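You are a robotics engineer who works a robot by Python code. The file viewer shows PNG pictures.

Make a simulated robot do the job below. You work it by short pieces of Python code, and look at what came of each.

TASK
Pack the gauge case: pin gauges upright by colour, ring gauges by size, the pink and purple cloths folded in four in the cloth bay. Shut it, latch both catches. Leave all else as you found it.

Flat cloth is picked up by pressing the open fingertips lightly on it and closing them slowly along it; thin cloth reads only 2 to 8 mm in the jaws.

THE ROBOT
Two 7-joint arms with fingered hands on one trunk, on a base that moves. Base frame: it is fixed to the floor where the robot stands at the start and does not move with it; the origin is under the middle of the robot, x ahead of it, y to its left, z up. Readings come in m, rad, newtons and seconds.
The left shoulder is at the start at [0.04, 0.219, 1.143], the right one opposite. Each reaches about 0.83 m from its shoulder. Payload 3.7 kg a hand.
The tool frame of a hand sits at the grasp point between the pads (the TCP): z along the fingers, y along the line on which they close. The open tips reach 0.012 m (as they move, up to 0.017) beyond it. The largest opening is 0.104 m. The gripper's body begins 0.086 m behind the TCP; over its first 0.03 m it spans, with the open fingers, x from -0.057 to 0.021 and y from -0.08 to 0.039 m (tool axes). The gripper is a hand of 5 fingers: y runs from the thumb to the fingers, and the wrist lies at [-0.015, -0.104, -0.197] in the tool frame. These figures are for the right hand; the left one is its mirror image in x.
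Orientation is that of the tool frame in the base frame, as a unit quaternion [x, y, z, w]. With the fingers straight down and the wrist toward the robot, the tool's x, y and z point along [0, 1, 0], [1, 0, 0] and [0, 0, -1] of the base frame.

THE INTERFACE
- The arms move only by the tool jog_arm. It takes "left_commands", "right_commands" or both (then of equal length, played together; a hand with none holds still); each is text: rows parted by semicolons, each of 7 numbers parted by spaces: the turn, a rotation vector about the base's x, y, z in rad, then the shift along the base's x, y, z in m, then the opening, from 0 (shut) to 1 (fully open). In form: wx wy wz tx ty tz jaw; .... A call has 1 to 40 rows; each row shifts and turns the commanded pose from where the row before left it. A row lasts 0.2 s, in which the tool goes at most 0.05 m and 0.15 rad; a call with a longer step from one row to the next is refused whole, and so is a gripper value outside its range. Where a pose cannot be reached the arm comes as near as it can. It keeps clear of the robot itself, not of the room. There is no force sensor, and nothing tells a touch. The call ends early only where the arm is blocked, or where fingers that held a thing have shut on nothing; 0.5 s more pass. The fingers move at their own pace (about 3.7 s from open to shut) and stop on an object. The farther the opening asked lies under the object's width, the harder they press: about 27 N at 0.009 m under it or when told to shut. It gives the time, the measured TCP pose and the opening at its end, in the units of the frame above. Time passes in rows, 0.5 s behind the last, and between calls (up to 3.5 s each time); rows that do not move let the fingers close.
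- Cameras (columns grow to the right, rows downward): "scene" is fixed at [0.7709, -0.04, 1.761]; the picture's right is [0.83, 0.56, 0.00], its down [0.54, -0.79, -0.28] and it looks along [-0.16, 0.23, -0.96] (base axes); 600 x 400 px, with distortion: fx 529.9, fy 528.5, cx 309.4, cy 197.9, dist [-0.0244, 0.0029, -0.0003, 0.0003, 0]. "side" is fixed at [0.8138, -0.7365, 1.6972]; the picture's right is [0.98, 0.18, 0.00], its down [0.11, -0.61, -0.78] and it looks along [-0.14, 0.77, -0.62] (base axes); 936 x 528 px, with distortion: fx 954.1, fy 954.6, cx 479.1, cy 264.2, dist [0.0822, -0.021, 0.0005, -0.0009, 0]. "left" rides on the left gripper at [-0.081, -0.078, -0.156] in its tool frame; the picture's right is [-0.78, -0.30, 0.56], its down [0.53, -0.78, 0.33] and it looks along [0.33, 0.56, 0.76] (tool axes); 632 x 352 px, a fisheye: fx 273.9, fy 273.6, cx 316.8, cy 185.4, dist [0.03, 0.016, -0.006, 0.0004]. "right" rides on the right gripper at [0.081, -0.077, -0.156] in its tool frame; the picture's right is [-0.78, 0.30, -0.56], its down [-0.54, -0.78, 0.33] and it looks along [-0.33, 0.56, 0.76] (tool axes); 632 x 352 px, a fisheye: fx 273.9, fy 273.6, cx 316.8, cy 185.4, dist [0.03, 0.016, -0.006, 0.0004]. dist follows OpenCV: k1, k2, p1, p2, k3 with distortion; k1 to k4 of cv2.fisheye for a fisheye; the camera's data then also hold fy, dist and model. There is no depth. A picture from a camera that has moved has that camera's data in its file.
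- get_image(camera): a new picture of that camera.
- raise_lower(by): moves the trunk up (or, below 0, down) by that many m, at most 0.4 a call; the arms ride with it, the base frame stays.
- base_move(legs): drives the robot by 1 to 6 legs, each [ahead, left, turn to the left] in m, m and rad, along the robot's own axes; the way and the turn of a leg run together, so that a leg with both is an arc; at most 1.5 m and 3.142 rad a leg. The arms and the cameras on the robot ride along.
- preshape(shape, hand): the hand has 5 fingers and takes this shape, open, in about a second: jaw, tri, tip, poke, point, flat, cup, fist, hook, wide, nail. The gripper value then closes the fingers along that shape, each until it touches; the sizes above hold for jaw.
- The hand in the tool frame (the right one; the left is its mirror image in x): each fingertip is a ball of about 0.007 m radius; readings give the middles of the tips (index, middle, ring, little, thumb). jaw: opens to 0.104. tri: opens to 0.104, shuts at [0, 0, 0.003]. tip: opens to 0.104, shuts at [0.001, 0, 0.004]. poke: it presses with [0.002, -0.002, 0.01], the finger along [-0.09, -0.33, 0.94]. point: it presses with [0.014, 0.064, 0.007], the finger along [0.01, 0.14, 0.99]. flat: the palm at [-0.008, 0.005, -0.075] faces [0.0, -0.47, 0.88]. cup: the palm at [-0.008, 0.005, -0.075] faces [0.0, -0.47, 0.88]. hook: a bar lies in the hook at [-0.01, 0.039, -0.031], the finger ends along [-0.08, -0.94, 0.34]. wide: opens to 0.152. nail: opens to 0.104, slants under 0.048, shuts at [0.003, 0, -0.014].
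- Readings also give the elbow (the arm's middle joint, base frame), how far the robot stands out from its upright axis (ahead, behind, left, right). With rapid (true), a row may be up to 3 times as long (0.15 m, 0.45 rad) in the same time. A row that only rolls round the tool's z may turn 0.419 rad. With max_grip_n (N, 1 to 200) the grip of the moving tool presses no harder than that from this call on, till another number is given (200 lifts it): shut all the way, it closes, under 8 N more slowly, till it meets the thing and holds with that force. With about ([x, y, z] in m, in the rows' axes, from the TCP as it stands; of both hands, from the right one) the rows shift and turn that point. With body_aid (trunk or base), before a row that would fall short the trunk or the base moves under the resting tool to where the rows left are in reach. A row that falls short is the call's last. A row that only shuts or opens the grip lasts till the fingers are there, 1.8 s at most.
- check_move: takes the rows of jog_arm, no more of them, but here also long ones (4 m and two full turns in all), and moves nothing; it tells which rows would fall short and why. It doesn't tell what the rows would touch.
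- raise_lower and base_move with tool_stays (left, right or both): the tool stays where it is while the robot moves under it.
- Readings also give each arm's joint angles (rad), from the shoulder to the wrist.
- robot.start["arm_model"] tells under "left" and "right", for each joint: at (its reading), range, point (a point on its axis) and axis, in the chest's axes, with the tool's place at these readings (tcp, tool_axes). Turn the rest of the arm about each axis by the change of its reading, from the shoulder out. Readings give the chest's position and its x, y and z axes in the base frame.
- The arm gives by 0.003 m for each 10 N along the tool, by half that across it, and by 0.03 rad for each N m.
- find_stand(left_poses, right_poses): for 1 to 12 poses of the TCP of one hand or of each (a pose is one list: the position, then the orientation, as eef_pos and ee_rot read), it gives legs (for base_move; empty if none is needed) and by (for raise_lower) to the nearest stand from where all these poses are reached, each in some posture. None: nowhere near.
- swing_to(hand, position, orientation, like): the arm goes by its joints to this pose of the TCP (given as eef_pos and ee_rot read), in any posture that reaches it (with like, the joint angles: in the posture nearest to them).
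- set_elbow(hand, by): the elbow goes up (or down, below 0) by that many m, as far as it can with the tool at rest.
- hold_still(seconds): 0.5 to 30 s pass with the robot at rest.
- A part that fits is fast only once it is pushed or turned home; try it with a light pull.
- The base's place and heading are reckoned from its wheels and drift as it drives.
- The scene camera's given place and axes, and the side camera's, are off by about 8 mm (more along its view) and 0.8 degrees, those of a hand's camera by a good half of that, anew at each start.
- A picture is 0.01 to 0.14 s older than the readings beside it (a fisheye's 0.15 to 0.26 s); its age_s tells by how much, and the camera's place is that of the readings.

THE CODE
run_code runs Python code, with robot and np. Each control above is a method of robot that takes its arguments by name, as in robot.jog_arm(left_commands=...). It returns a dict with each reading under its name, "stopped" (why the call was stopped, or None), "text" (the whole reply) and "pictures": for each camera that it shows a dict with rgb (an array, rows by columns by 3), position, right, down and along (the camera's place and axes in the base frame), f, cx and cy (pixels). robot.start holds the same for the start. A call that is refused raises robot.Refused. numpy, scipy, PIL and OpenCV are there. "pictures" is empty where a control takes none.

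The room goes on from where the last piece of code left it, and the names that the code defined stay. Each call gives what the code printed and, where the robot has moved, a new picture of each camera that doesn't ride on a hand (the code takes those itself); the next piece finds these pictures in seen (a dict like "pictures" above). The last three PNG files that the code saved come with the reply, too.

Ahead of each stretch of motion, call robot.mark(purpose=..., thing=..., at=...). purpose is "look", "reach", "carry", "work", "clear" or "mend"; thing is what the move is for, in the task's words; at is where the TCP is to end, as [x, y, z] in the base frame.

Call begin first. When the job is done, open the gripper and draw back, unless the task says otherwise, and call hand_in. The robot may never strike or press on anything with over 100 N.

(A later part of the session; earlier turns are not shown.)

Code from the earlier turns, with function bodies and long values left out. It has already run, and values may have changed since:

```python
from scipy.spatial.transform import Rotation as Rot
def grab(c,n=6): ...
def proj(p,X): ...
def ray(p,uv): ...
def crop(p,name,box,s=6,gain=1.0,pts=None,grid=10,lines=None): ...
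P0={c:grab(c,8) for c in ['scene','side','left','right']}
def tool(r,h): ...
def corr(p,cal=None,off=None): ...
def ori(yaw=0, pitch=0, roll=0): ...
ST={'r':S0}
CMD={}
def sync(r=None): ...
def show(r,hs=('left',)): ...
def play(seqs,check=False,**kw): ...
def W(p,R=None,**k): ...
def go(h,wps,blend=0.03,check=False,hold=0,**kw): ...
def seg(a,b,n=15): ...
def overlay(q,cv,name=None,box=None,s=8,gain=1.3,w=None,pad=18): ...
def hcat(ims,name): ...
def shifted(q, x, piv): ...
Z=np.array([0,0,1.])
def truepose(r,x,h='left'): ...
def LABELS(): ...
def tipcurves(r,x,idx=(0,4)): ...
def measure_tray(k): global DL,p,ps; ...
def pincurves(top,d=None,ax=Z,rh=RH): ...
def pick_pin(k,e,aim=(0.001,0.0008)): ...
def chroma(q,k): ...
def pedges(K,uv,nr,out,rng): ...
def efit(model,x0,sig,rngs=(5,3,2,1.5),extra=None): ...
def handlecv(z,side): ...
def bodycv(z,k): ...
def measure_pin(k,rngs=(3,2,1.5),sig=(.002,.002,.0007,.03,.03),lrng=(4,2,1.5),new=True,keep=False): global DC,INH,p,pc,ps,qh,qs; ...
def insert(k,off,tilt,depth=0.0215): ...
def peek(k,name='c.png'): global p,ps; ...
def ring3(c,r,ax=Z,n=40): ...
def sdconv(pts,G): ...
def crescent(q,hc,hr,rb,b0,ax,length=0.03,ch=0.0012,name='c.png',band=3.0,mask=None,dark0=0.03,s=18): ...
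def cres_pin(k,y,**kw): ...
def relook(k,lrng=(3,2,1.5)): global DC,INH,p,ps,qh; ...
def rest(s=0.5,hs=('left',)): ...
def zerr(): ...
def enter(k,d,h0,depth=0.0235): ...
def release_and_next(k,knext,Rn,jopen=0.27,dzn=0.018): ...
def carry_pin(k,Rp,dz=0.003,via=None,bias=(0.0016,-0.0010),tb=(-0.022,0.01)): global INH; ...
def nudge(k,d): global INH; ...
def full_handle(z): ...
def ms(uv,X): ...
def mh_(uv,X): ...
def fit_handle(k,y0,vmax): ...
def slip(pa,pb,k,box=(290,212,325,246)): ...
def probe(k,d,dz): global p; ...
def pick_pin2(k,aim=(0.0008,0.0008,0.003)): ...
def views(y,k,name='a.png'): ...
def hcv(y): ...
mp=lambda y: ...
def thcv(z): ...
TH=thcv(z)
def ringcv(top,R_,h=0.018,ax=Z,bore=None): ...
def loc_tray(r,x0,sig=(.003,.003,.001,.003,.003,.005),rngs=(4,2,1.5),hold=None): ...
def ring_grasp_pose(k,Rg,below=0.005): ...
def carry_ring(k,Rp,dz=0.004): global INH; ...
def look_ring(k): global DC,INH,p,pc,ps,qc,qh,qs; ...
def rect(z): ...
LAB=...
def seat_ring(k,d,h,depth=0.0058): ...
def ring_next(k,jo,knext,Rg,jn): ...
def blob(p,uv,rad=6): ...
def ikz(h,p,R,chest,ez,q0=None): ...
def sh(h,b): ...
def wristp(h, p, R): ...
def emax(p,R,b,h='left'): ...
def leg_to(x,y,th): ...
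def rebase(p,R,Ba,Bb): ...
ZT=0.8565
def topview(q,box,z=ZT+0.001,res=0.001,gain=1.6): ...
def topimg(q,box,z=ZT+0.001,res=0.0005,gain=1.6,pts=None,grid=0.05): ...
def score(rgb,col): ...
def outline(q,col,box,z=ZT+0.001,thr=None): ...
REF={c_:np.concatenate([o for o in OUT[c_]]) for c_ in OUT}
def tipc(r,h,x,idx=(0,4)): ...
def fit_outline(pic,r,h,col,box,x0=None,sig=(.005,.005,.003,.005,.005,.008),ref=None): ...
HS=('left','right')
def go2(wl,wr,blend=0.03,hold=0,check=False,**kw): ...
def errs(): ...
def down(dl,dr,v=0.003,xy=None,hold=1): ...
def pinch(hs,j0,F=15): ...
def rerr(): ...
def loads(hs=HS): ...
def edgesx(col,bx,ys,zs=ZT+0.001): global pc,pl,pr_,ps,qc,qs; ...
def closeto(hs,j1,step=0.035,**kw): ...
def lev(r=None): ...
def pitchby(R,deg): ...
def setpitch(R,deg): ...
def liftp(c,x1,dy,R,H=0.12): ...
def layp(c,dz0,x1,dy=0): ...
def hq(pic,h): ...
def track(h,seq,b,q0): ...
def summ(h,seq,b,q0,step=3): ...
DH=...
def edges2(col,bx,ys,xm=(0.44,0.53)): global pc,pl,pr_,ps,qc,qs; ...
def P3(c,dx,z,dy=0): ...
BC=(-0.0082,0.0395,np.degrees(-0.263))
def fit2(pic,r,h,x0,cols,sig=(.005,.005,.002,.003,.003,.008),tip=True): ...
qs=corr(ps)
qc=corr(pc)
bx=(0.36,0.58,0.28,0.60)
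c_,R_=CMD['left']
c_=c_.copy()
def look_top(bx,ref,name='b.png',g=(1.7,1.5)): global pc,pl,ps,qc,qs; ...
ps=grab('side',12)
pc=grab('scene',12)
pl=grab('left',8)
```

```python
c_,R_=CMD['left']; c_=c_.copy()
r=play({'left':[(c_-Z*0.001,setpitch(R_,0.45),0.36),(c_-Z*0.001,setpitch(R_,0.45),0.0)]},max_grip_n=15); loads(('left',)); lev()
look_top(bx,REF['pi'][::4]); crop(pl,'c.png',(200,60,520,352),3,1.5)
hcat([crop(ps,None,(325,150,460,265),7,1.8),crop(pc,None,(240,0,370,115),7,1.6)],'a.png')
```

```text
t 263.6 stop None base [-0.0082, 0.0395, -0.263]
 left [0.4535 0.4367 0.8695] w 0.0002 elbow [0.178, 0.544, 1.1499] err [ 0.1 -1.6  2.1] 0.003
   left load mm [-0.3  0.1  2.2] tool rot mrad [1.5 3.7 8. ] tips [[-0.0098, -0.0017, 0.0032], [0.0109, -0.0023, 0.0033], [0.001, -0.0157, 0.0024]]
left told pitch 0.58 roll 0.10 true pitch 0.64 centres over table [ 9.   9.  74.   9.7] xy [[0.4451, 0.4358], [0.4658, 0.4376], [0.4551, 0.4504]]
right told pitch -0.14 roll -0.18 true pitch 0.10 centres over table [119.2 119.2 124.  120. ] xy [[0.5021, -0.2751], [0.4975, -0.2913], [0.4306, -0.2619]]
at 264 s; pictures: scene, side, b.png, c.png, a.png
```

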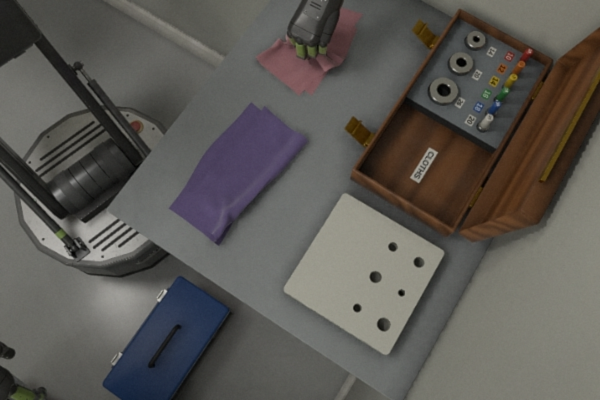

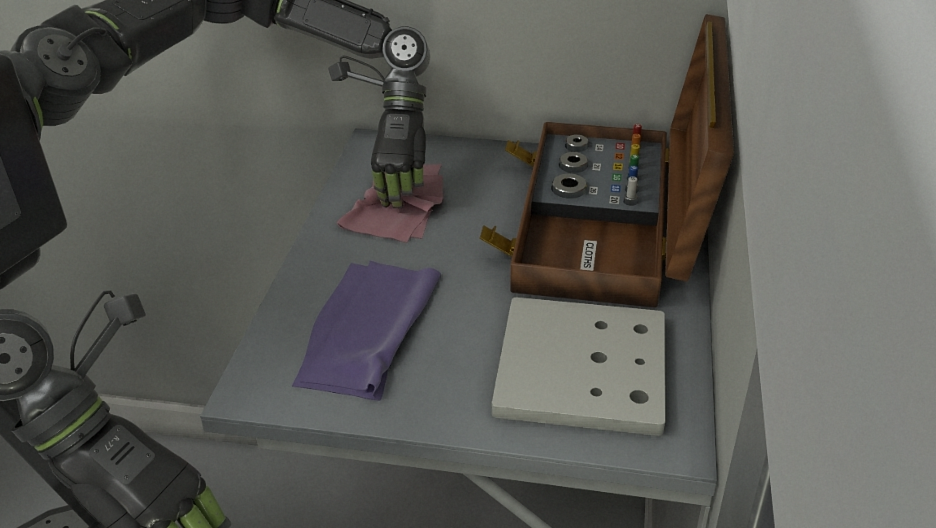

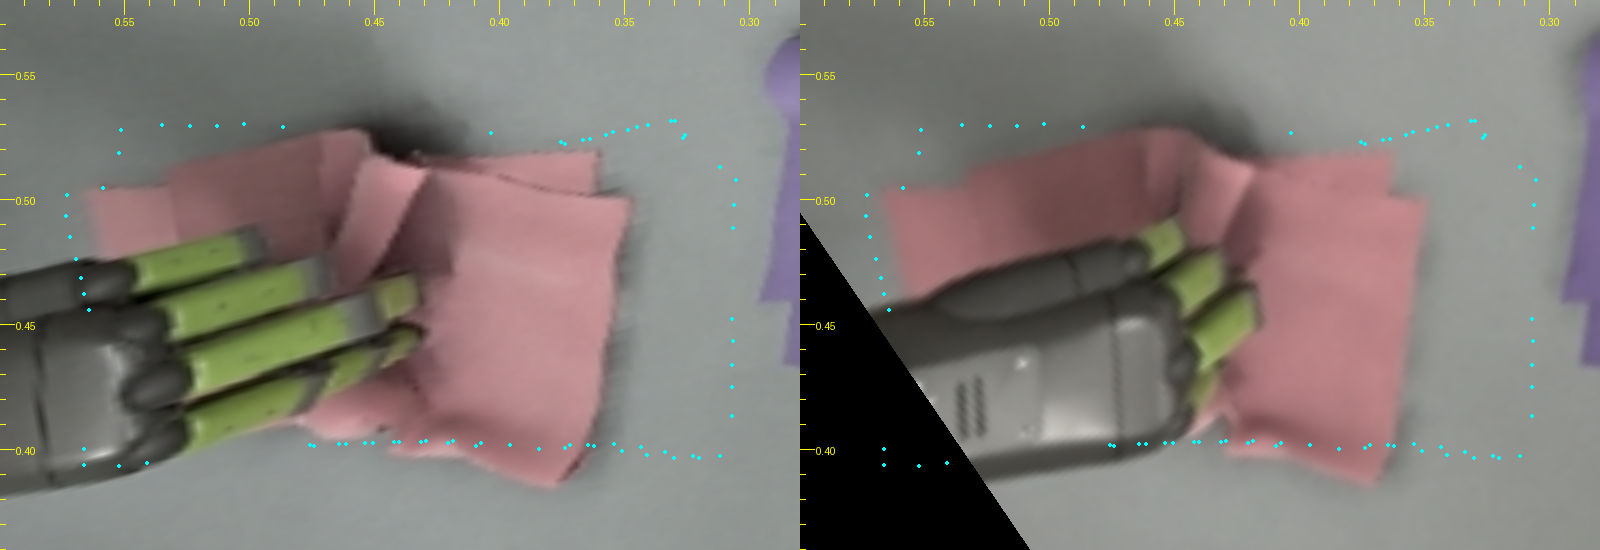

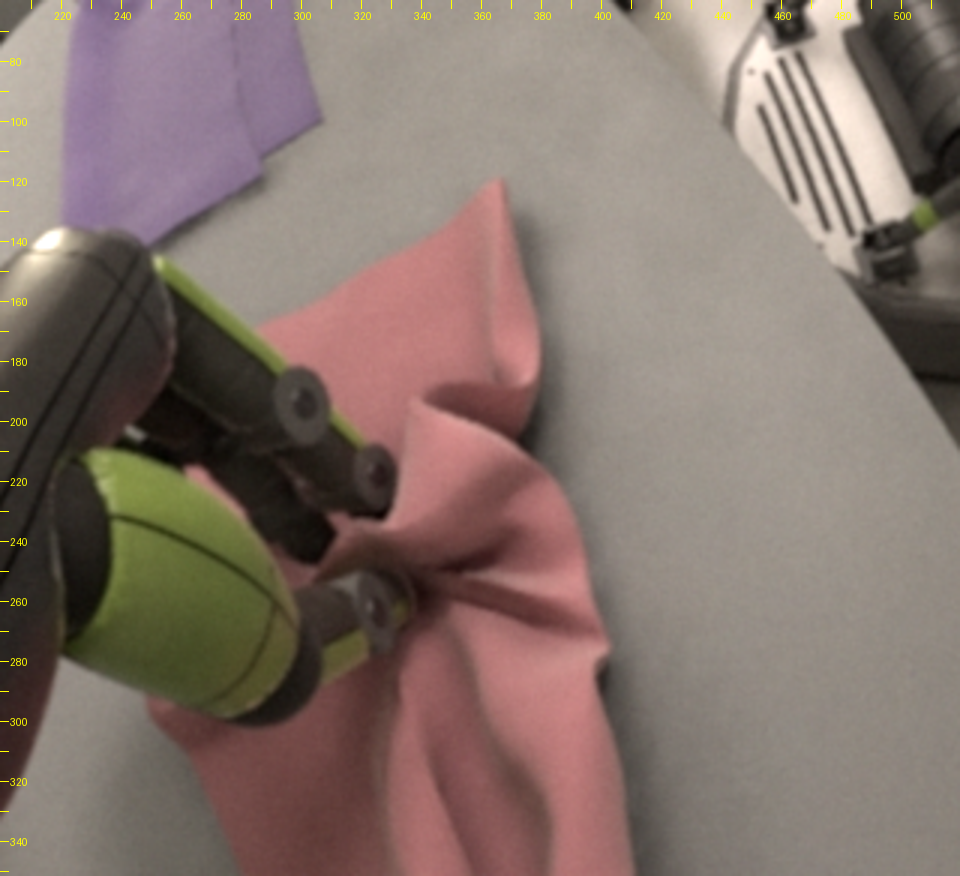

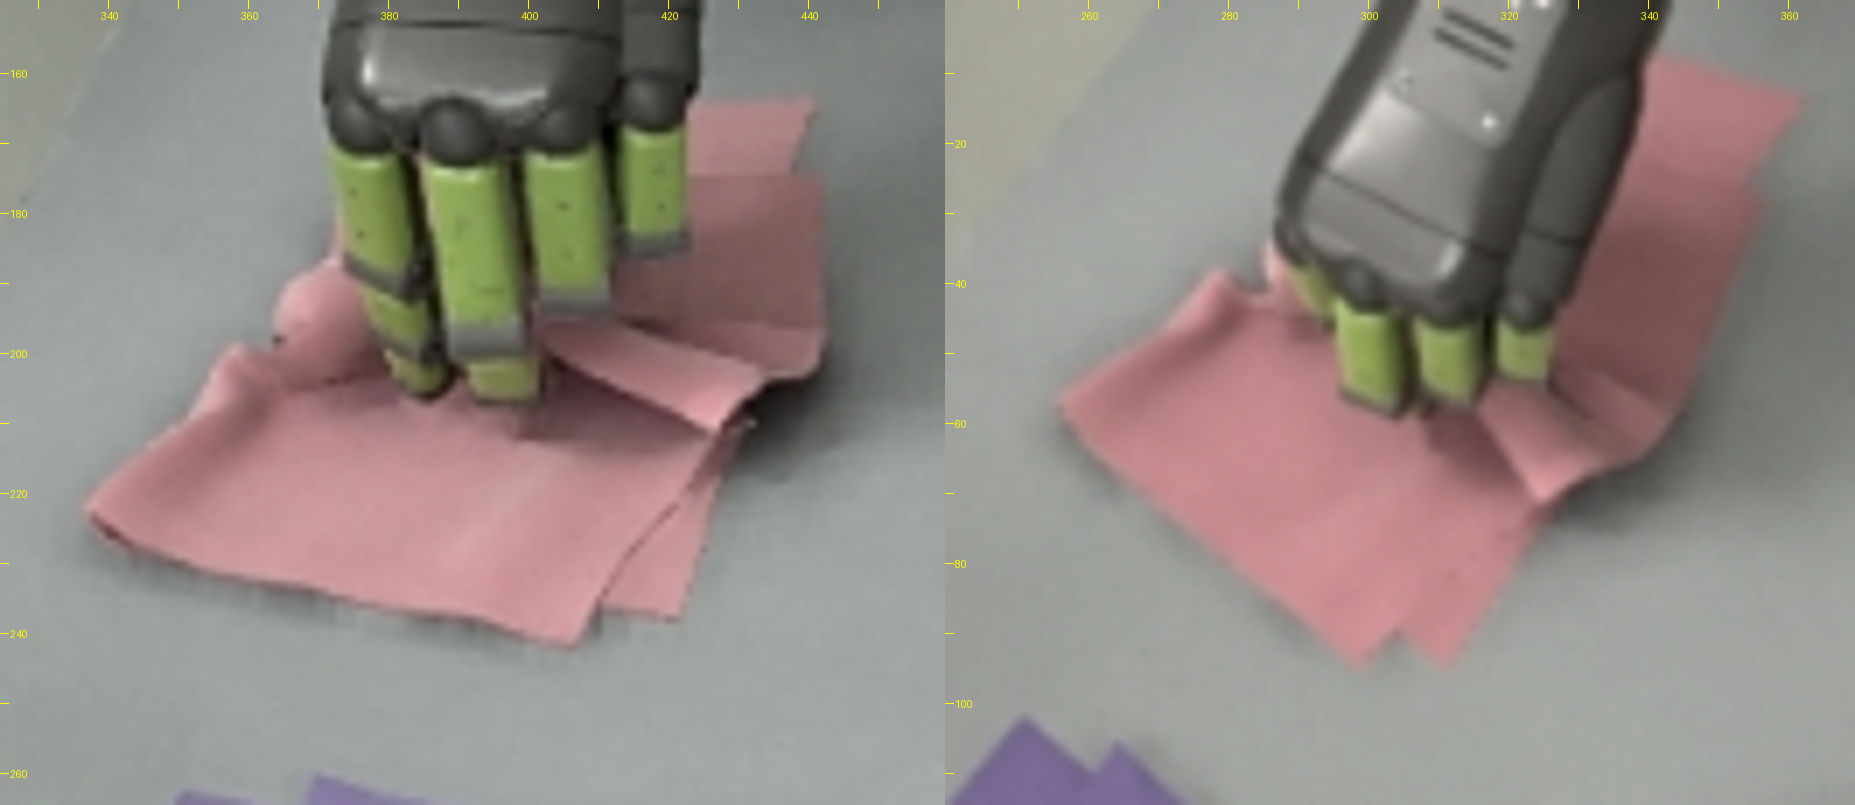

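```python
c_,R_=CMD['left']; c_=c_.copy()
robot.mark(purpose='carry',thing='pink cloth',at=[0.785,0.36,0.89])
r=go('left',[W(c_+Z*0.02,v=0.008,b=0.01),W(c_+[0.008,-0.003,0.10],v=0.018,b=0.02),W(c_+[0.035,-0.015,0.15],ori(-70,0,0),v=0.02)],hold=2)
ps=grab('side',8); pl=grab('left',4); pc=grab('scene',4)
crop(ps,'a.png',(330,60,500,260),6,1.8); crop(pl,'c.png',(200,100,520,352),3.5,1.5)
```

```text
t 266.6 stop None base [-0.0082, 0.0395, -0.263]
 left [0.4891 0.4215 1.018 ] w 0.0000 elbow [0.179, 0.5439, 1.156] err [ 0.7 -1.8  0.6] 0.002
at 267 s; pictures: scene, side, a.png, c.png
```

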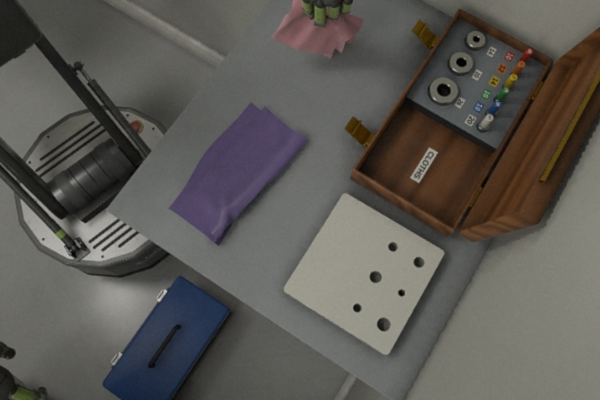

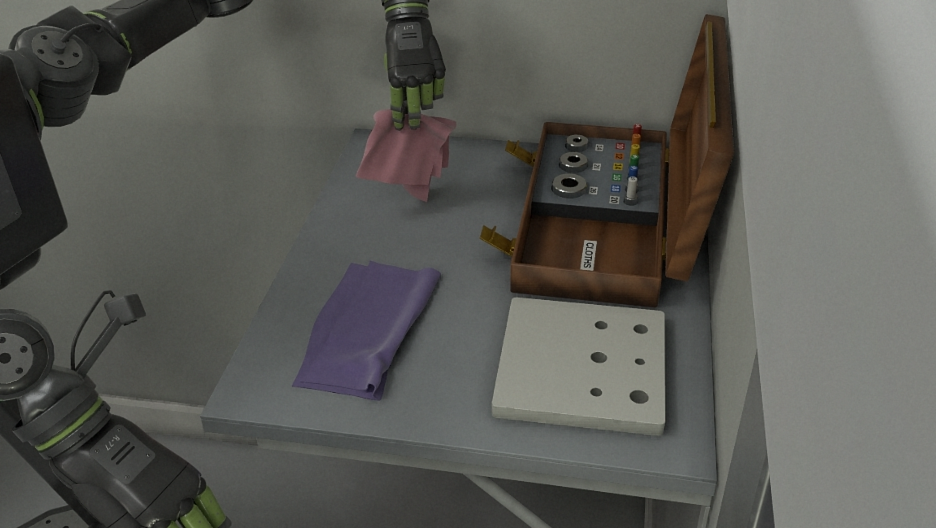

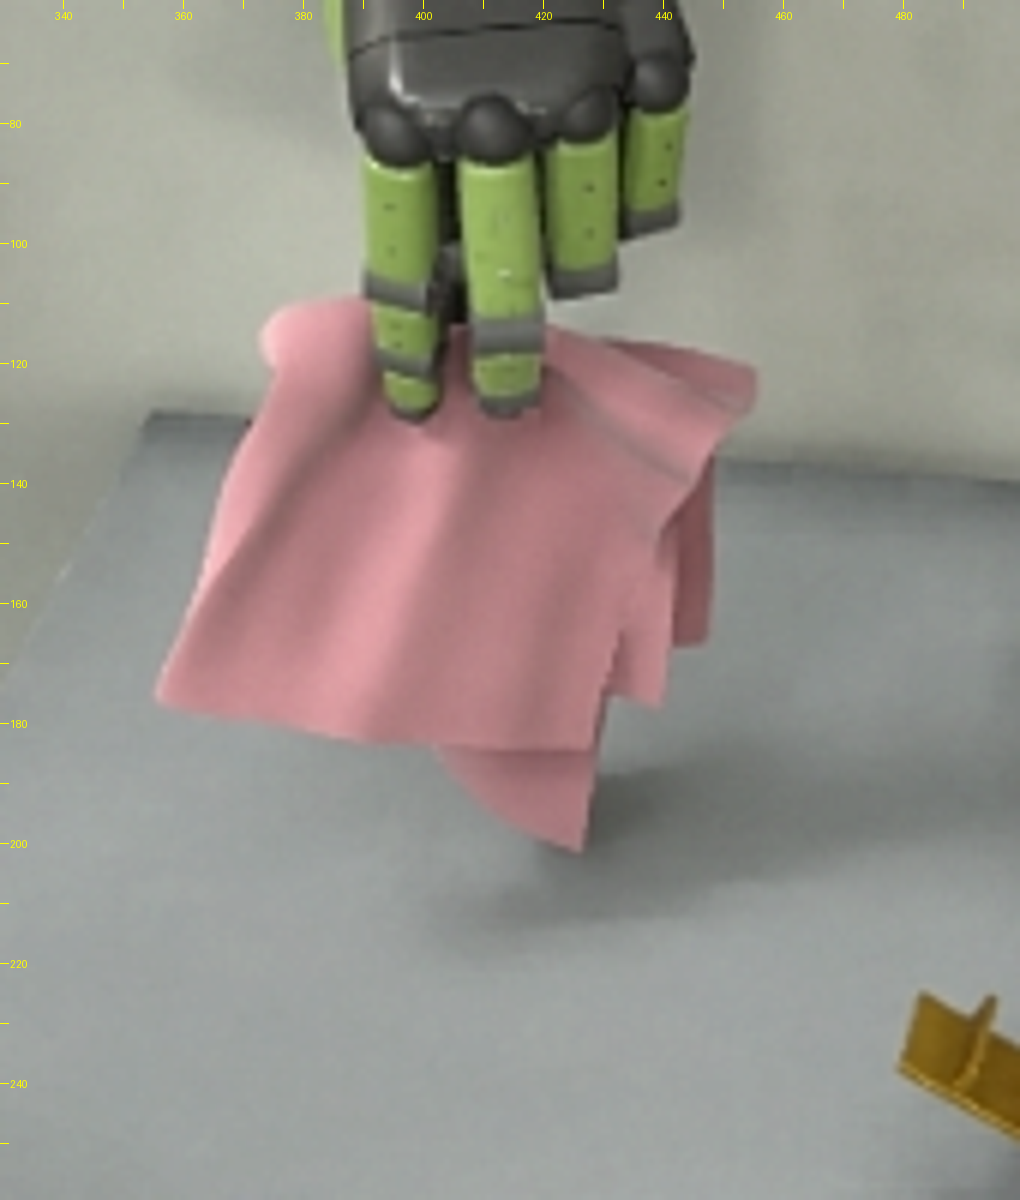

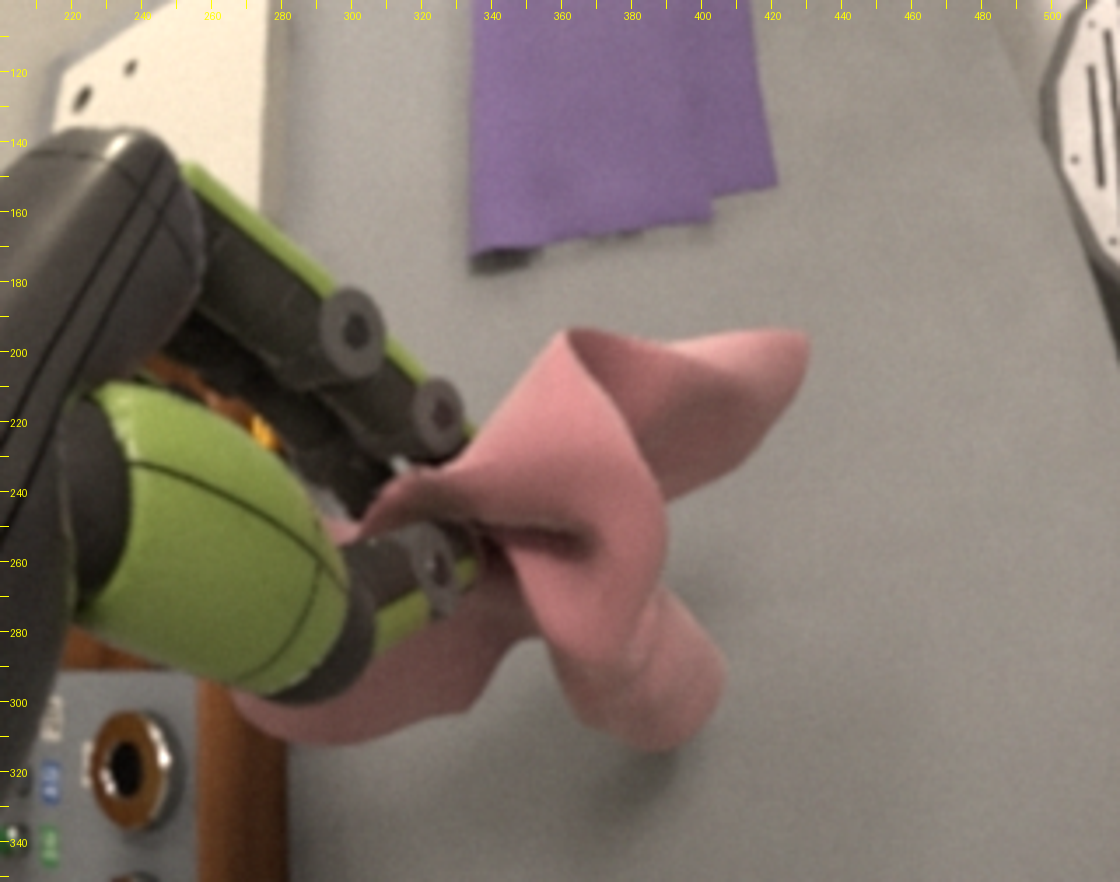

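```python
pc=grab('scene',12); ps=grab('side',8); qs=corr(ps); qc=corr(pc)
P,R=truepose(ST['r'],DH['left']); n=R[:,1]
def onplane(q,uv,P,n):
    d=ray(q,np.array(uv,float)); o=np.array(q['position']); return o+d*((P-o)@n)/(d@n)
L=[]
for nm,uv in(('ER',(356,176)),('TR',(428,184)),('BR',(440,177)),('TL',(447,166)),('BL',(426.5,201)),('ridgeL',(374,115)),('ridgeR',(455,122))):
    pts=[onplane(qs,uv,P+n*d,n) for d in(-0.03,0,0.03)]; L.append(proj(qc,np.array(pts))); print(nm,[((x_-P)@R*1000).round(0).tolist() for x_ in pts])
crop(pc,'a.png',(255,0,385,75),12,1.6,lines=L)
```

```text
ER [[-77.0, -30.0, 101.0], [-77.0, 0.0, 82.0], [-77.0, 30.0, 63.0]]
TR [[30.0, -30.0, 127.0], [27.0, 0.0, 108.0], [24.0, 30.0, 88.0]]
BR [[49.0, -30.0, 117.0], [46.0, 0.0, 97.0], [42.0, 30.0, 78.0]]
TL [[60.0, -30.0, 98.0], [57.0, 0.0, 80.0], [53.0, 30.0, 61.0]]
BL [[26.0, -30.0, 158.0], [23.0, 0.0, 138.0], [21.0, 30.0, 117.0]]
ridgeL [[-42.0, -30.0, 1.0], [-43.0, 0.0, -15.0], [-44.0, 30.0, -31.0]]
ridgeR [[74.0, -30.0, 25.0], [71.0, 0.0, 7.0], [67.0, 30.0, -10.0]]
at 267 s; pictures: a.png
```

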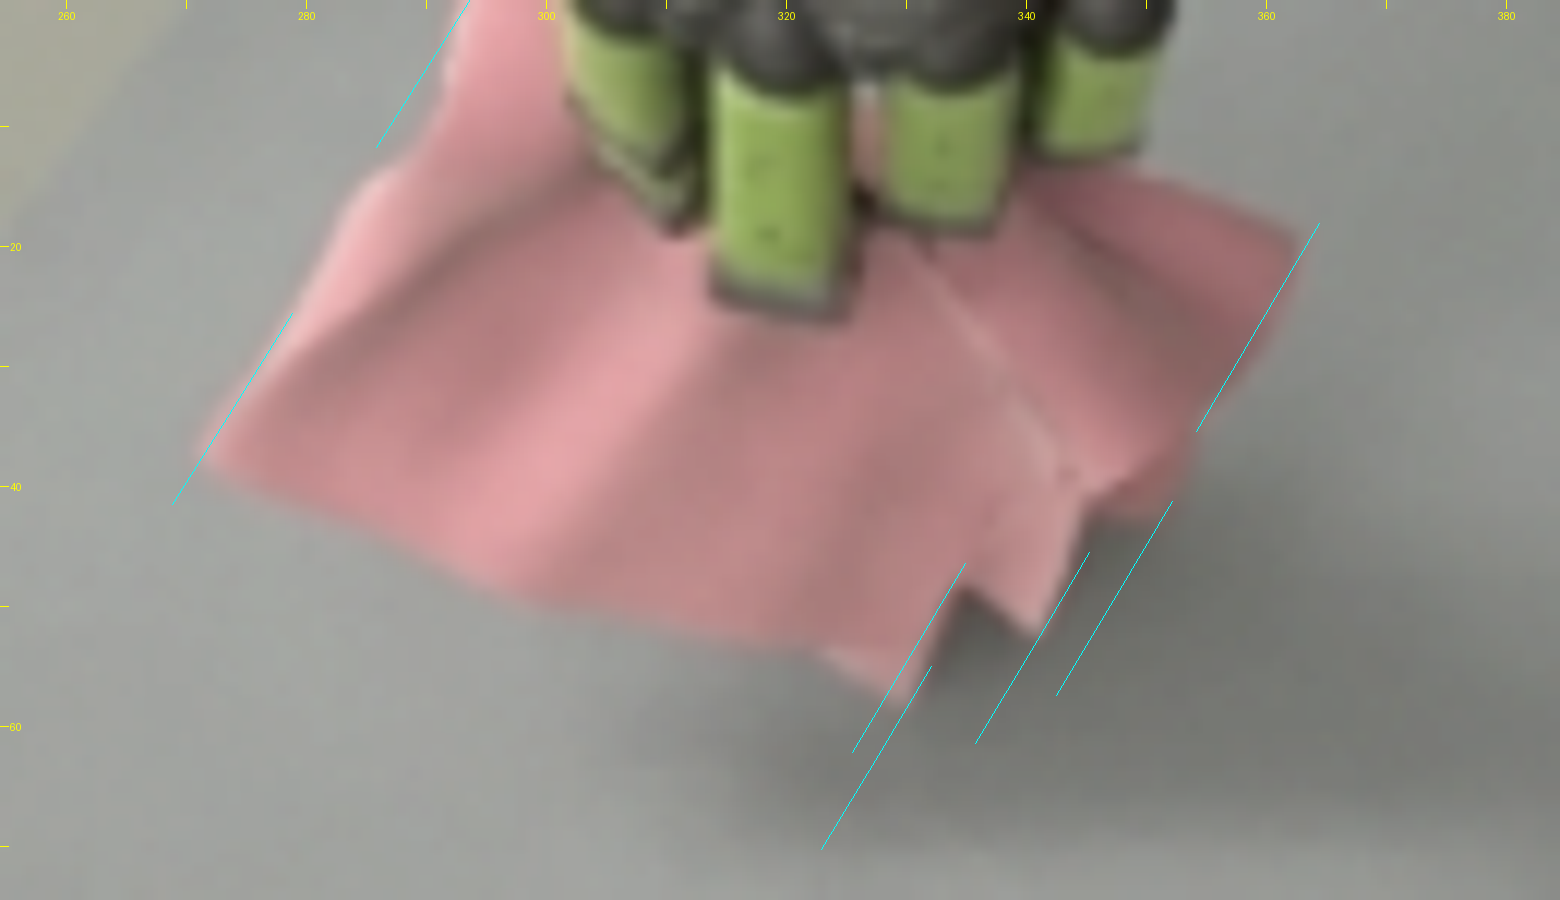

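```python
B3=(0.0,0.09,-27)
wl=[W([0.60,0.39,1.035],ori(-17,4,0),v=0.025,w=0.11)]
print([emax(wl[0]['p'],wl[0]['R'],tuple(np.array(BC)*(1-s_)+s_*np.array(B3))) for s_ in np.linspace(0,1,4)],emax([0.823,0.346,0.888],ori(-17,8),B3))
robot.mark(purpose='carry',thing='pink cloth',at=[0.82,0.346,0.89])
r=go('left',wl)
if r['stopped'] is None:
    r=robot.base_move(legs=[leg_to(*B3)],tool_stays='left'); ST['r']=r; sync(); show(r,HS)
    ps=grab('side',8); pc=grab('scene',8); qs=corr(ps); qc=corr(pc); pl=grab('left',6)
    crop(pl,'c.png',(0,0,632,352),2.4,1.3); crop(ps,'a.png',(400,40,760,320),4,1.7)
```

```text
[(np.float64(0.46), np.float64(0.529)), (np.float64(0.441), np.float64(0.544)), (np.float64(0.423), np.float64(0.557)), (np.float64(0.406), np.float64(0.569))] (np.float64(0.589), np.float64(0.417))
t 269.5 stop None base [-0.0082, 0.0395, -0.263]
 left [0.6009 0.3882 1.035 ] w 0.0000 elbow [0.228, 0.525, 1.1269] err [ 0.9 -1.8  0. ] 0.005
t 272.4 stop None base [-0.0018, 0.0899, -0.482]
 left [0.6023 0.3838 1.0353] w 0.0000 elbow [0.232, 0.563, 1.1918] err [0. 0. 0.] 0.000
 right [ 0.3931 -0.3103  0.9801] w 0.0571 elbow [0.0412, -0.425, 1.1429] err [0. 0. 0.] 0.000
at 273 s; pictures: scene, side, c.png, a.png
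```

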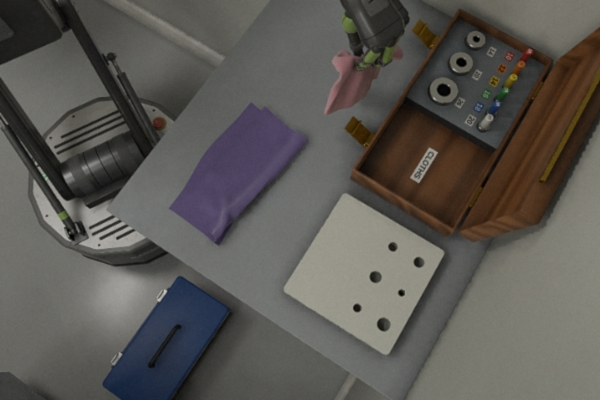

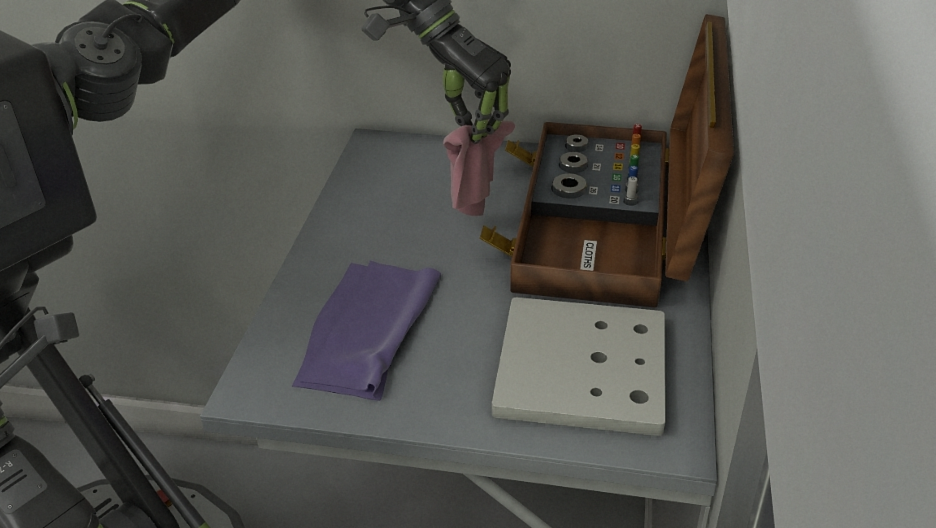

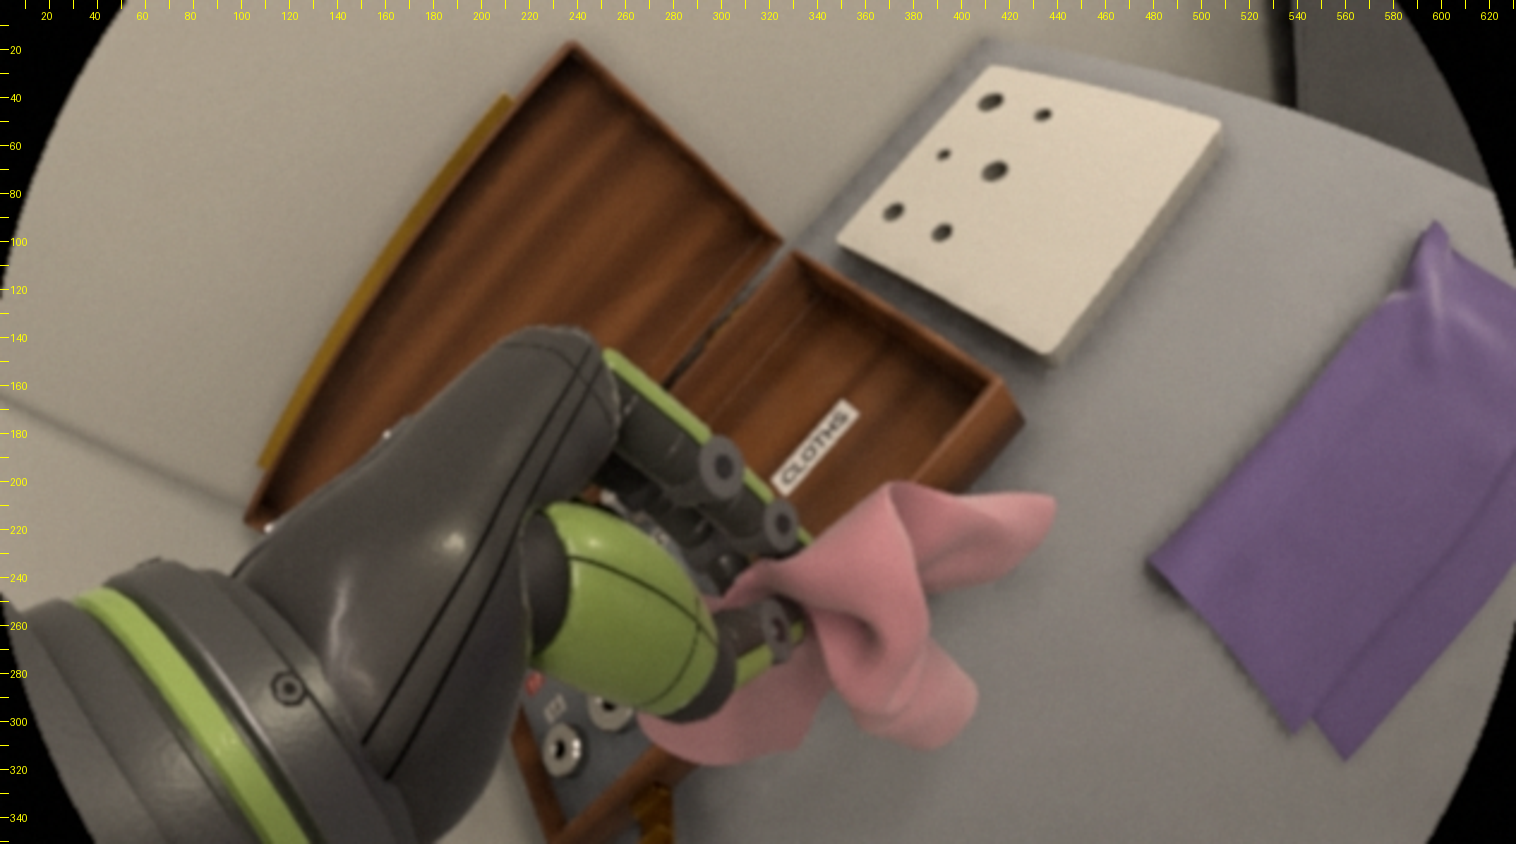

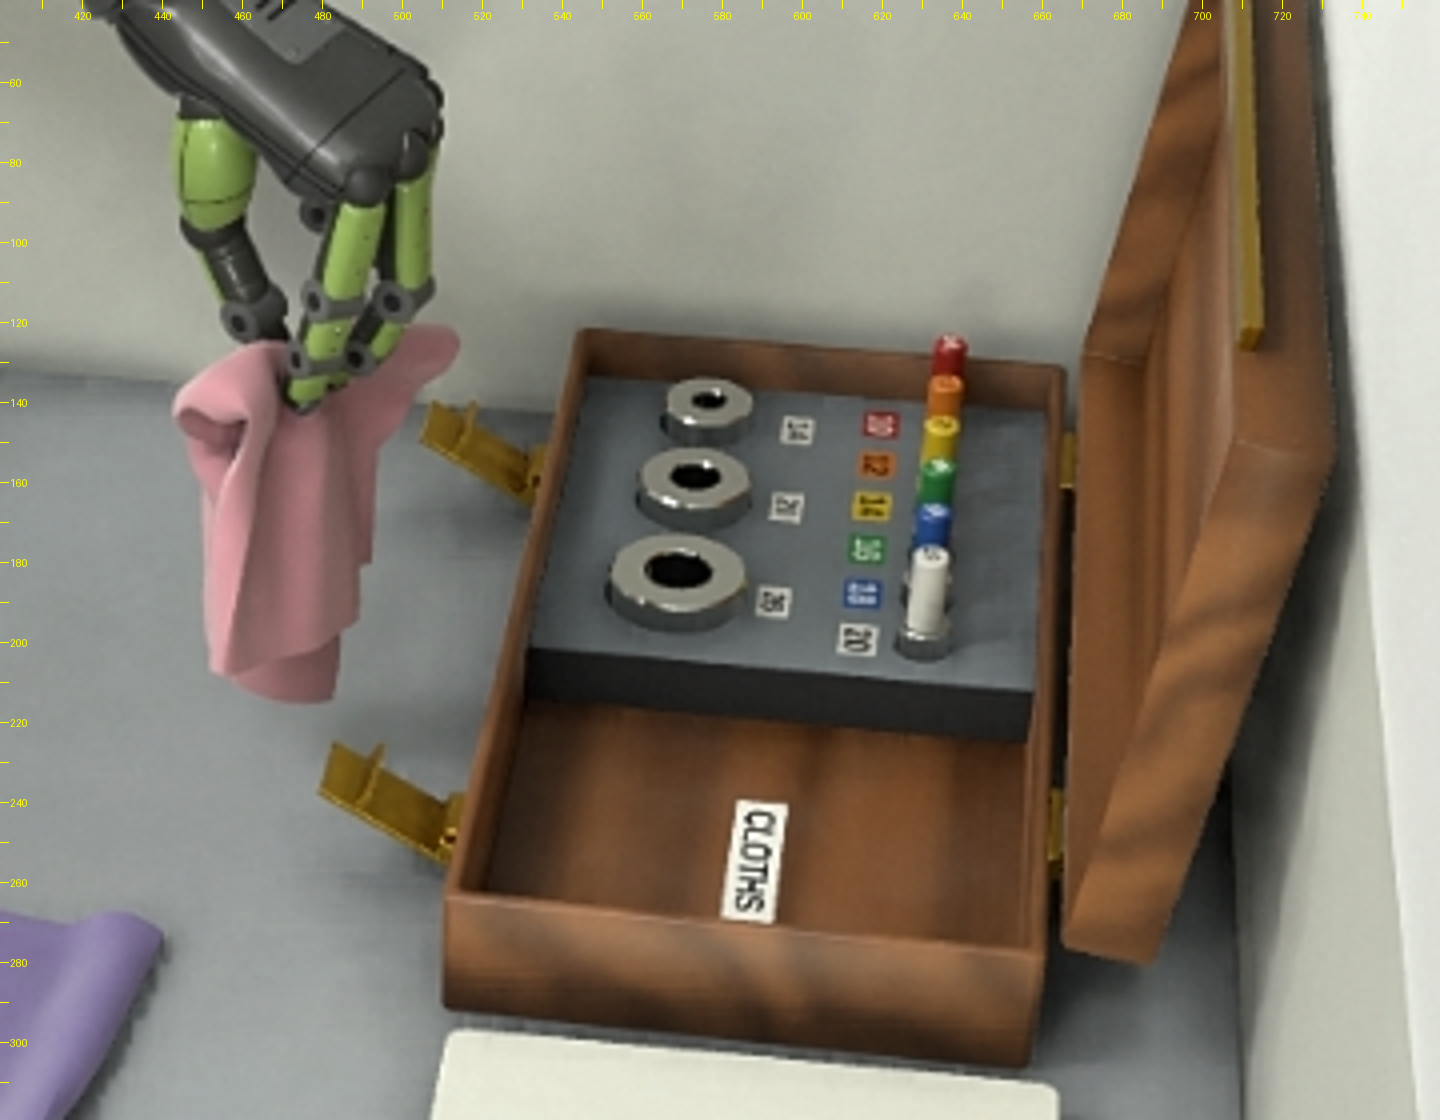

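```python
r=ST['r']; BC=(-0.0018,0.0899,np.degrees(-0.482)); q=corr(pl); piv=tool(r,'left')[0]
x0=fit2(pl,r,'left',np.array([0.002,-0.003,0,-0.002,-0.001,-0.005]),('pu',))
x,sd_,tg=efit(lambda x:[(shifted(q,x,piv),TH,None)],x0,(.002,.002,.0015,.003,.003,.004),(4,2,1.5)); print((x*1000).round(1),(sd_*1000).round(1)); DH['left']=x
CC=np.array([[0.669,0.265],[0.866,0.268],[0.858,0.657],[0.6615,0.653]])
def casecv(x):
    Q=Rot.from_euler('z',x[2]).as_matrix()[:2,:2]; m=CC.mean(0); C=(CC-m)@Q.T+m+x[:2]
    T=np.c_[C,np.full(4,0.905)]; B=np.c_[C,np.full(4,ZT)]
    return T,B
def moved(cv,x):
    Q=Rot.from_euler('z',x[2]).as_matrix(); m=np.r_[CC.mean(0),0]; t=np.r_[x[:2],0]
    def mk(c):
        def f(cam):
            X,T=c(Q.T@(cam-m-t)+m); return (X-m)@Q.T+m+t,T@Q.T
        return f
    return [mk(c) for c in cv]
XC,sd_,tg=efit(lambda x:[(qs,moved(LAB,x),None),(qc,moved(LAB,x),None)],np.zeros(3),(.004,.004,.02),(3,2,1.5)); print('case',XC,sd_)
X0,sd_,tg=efit(lambda x:[(corr(P0['side']),moved(LAB,x),None),(corr(P0['scene']),moved(LAB,x),None)],np.zeros(3),(.004,.004,.02),(3,2,1.5)); print('case at start',X0,sd_)
T,B=casecv(XC-X0); print(T)
cv=[seg(T[i],T[(i+1)%4]) for i in range(4)]+[seg(B[0],B[1]),seg(B[0],B[3])]
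hcat([overlay(qs,cv,None,(470,110,700,320),4,1.7),overlay(hq(pl,'left'),cv+TH,None,(230,10,520,260),3.4,1.4)],'a.png')
```

```text
left offset [ 1.6 -3.3  0.1 -2.  -0.9 -4. ] sd [1.3 1.4 2.  3.  3.  7.5] n 46
[ 0.7 -5.1 -0.  -2.5 -1.1 -7.5] [1.1 0.9 1.1 2.3 2.5 2.6]
case [-0.0004 -0.0011 -0.0046] [0.0002 0.0002 0.0021]
case at start [ 0.      0.0001 -0.    ] [0.0002 0.0002 0.0021]
[[0.6677 0.2643 0.905 ]
 [0.8647 0.2664 0.905 ]
 [0.8584 0.6554 0.905 ]
 [0.6619 0.6523 0.905 ]]
at 273 s; pictures: a.png
```

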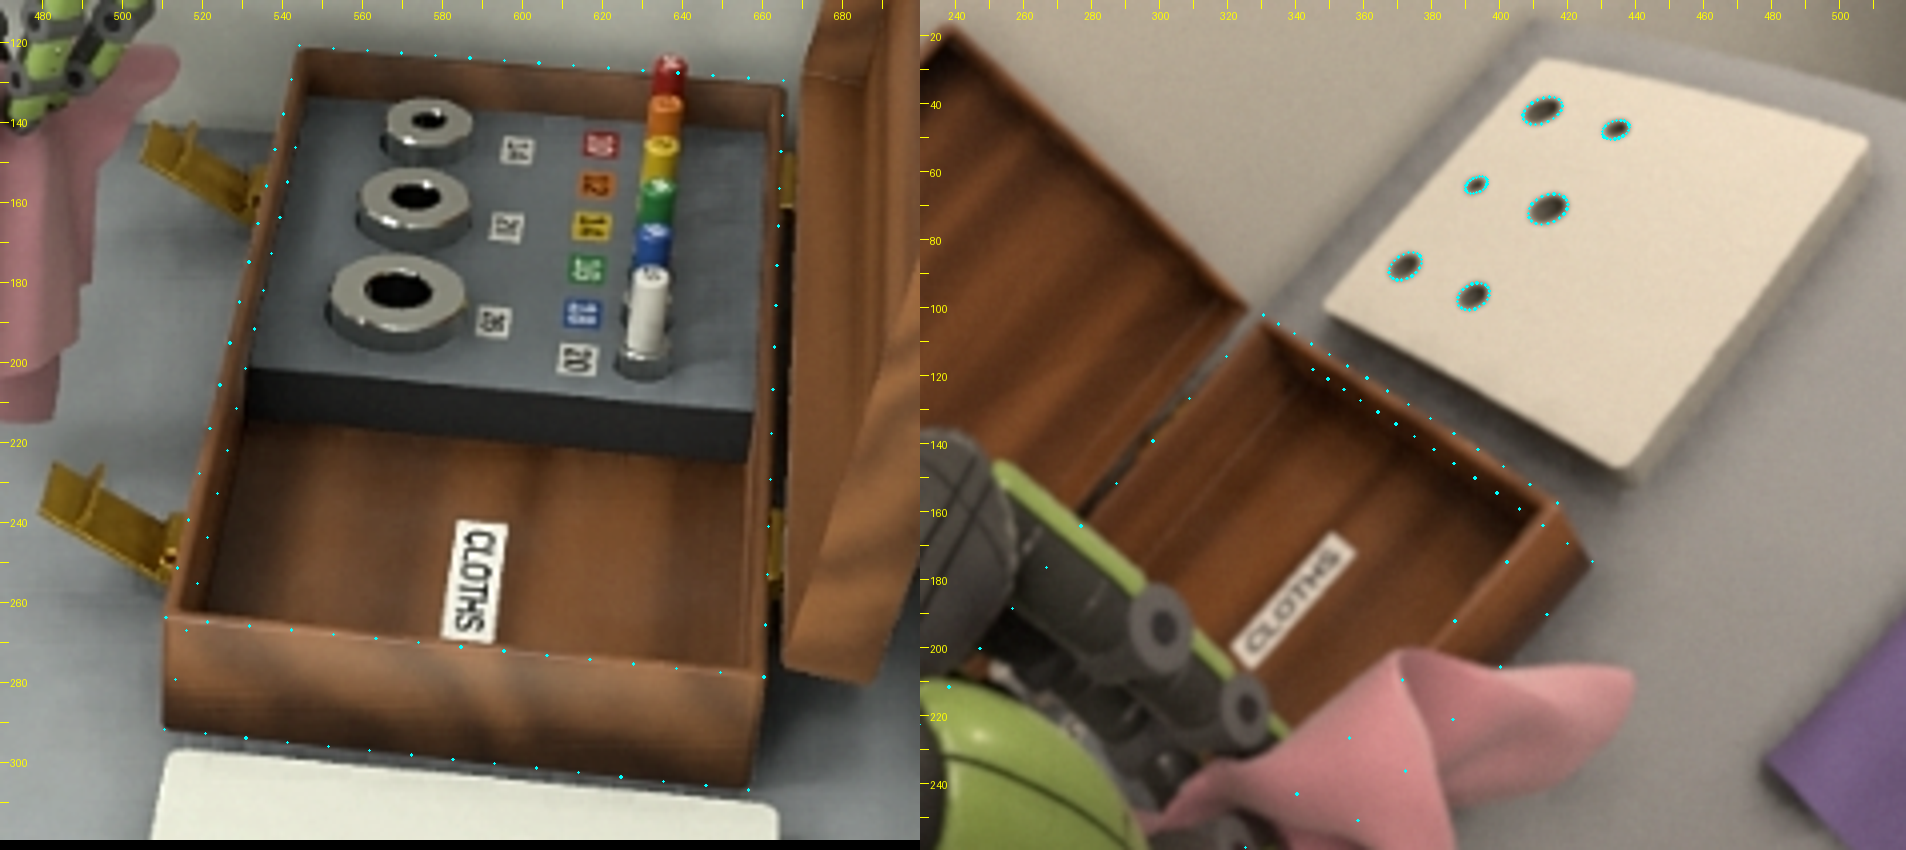

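```python
D=DH['left'][:3]
def T_(x,y,z): return np.array([x,y,z])-D
wl=[W(T_(0.662,0.377,1.018),ori(-17,4,0),v=0.02,b=0.02),W(T_(0.69,0.368,0.982),v=0.016,b=0.015),W(T_(0.722,0.361,0.957),ori(-17,6,0),v=0.014,b=0.015),W(T_(0.775,0.351,0.92),v=0.014,b=0.02),W(T_(0.820,0.343,0.890),ori(-17,8,0),v=0.012)]
t=go('left',wl,check=True)
if 'every row is in reach' in t:
    robot.mark(purpose='carry',thing='pink cloth',at=wl[-1]['p'].tolist())
    r=go('left',wl,hold=1)
    ps=grab('side',8); pc=grab('scene',8); qs=corr(ps); qc=corr(pc); pl=grab('left',6)
    crop(pl,'c.png',(130,0,632,352),2.8,1.4); hcat([crop(ps,None,(490,150,700,310),4.5,1.8),crop(pc,None,(340,70,510,240),4.5,1.8)],'a.png')
```

```text
check: every row is in reach
left fingertips at the last pose, as now bent (base frame): [[0.814, 0.339, 0.886], [0.821, 0.358, 0.886], [0.813, 0.377, 0.953], [0.814, 0.388, 0.958], [0.805, 0.353, 0.886]]
t 277.5 stop None base [-0.0018, 0.0899, -0.482]
 left [0.8185 0.3475 0.8898] w 0.0000 elbow [0.4019, 0.423, 1.0699] err [-0.8 -0.6 -0.2] 0.004
at 278 s; pictures: scene, side, c.png, a.png
```

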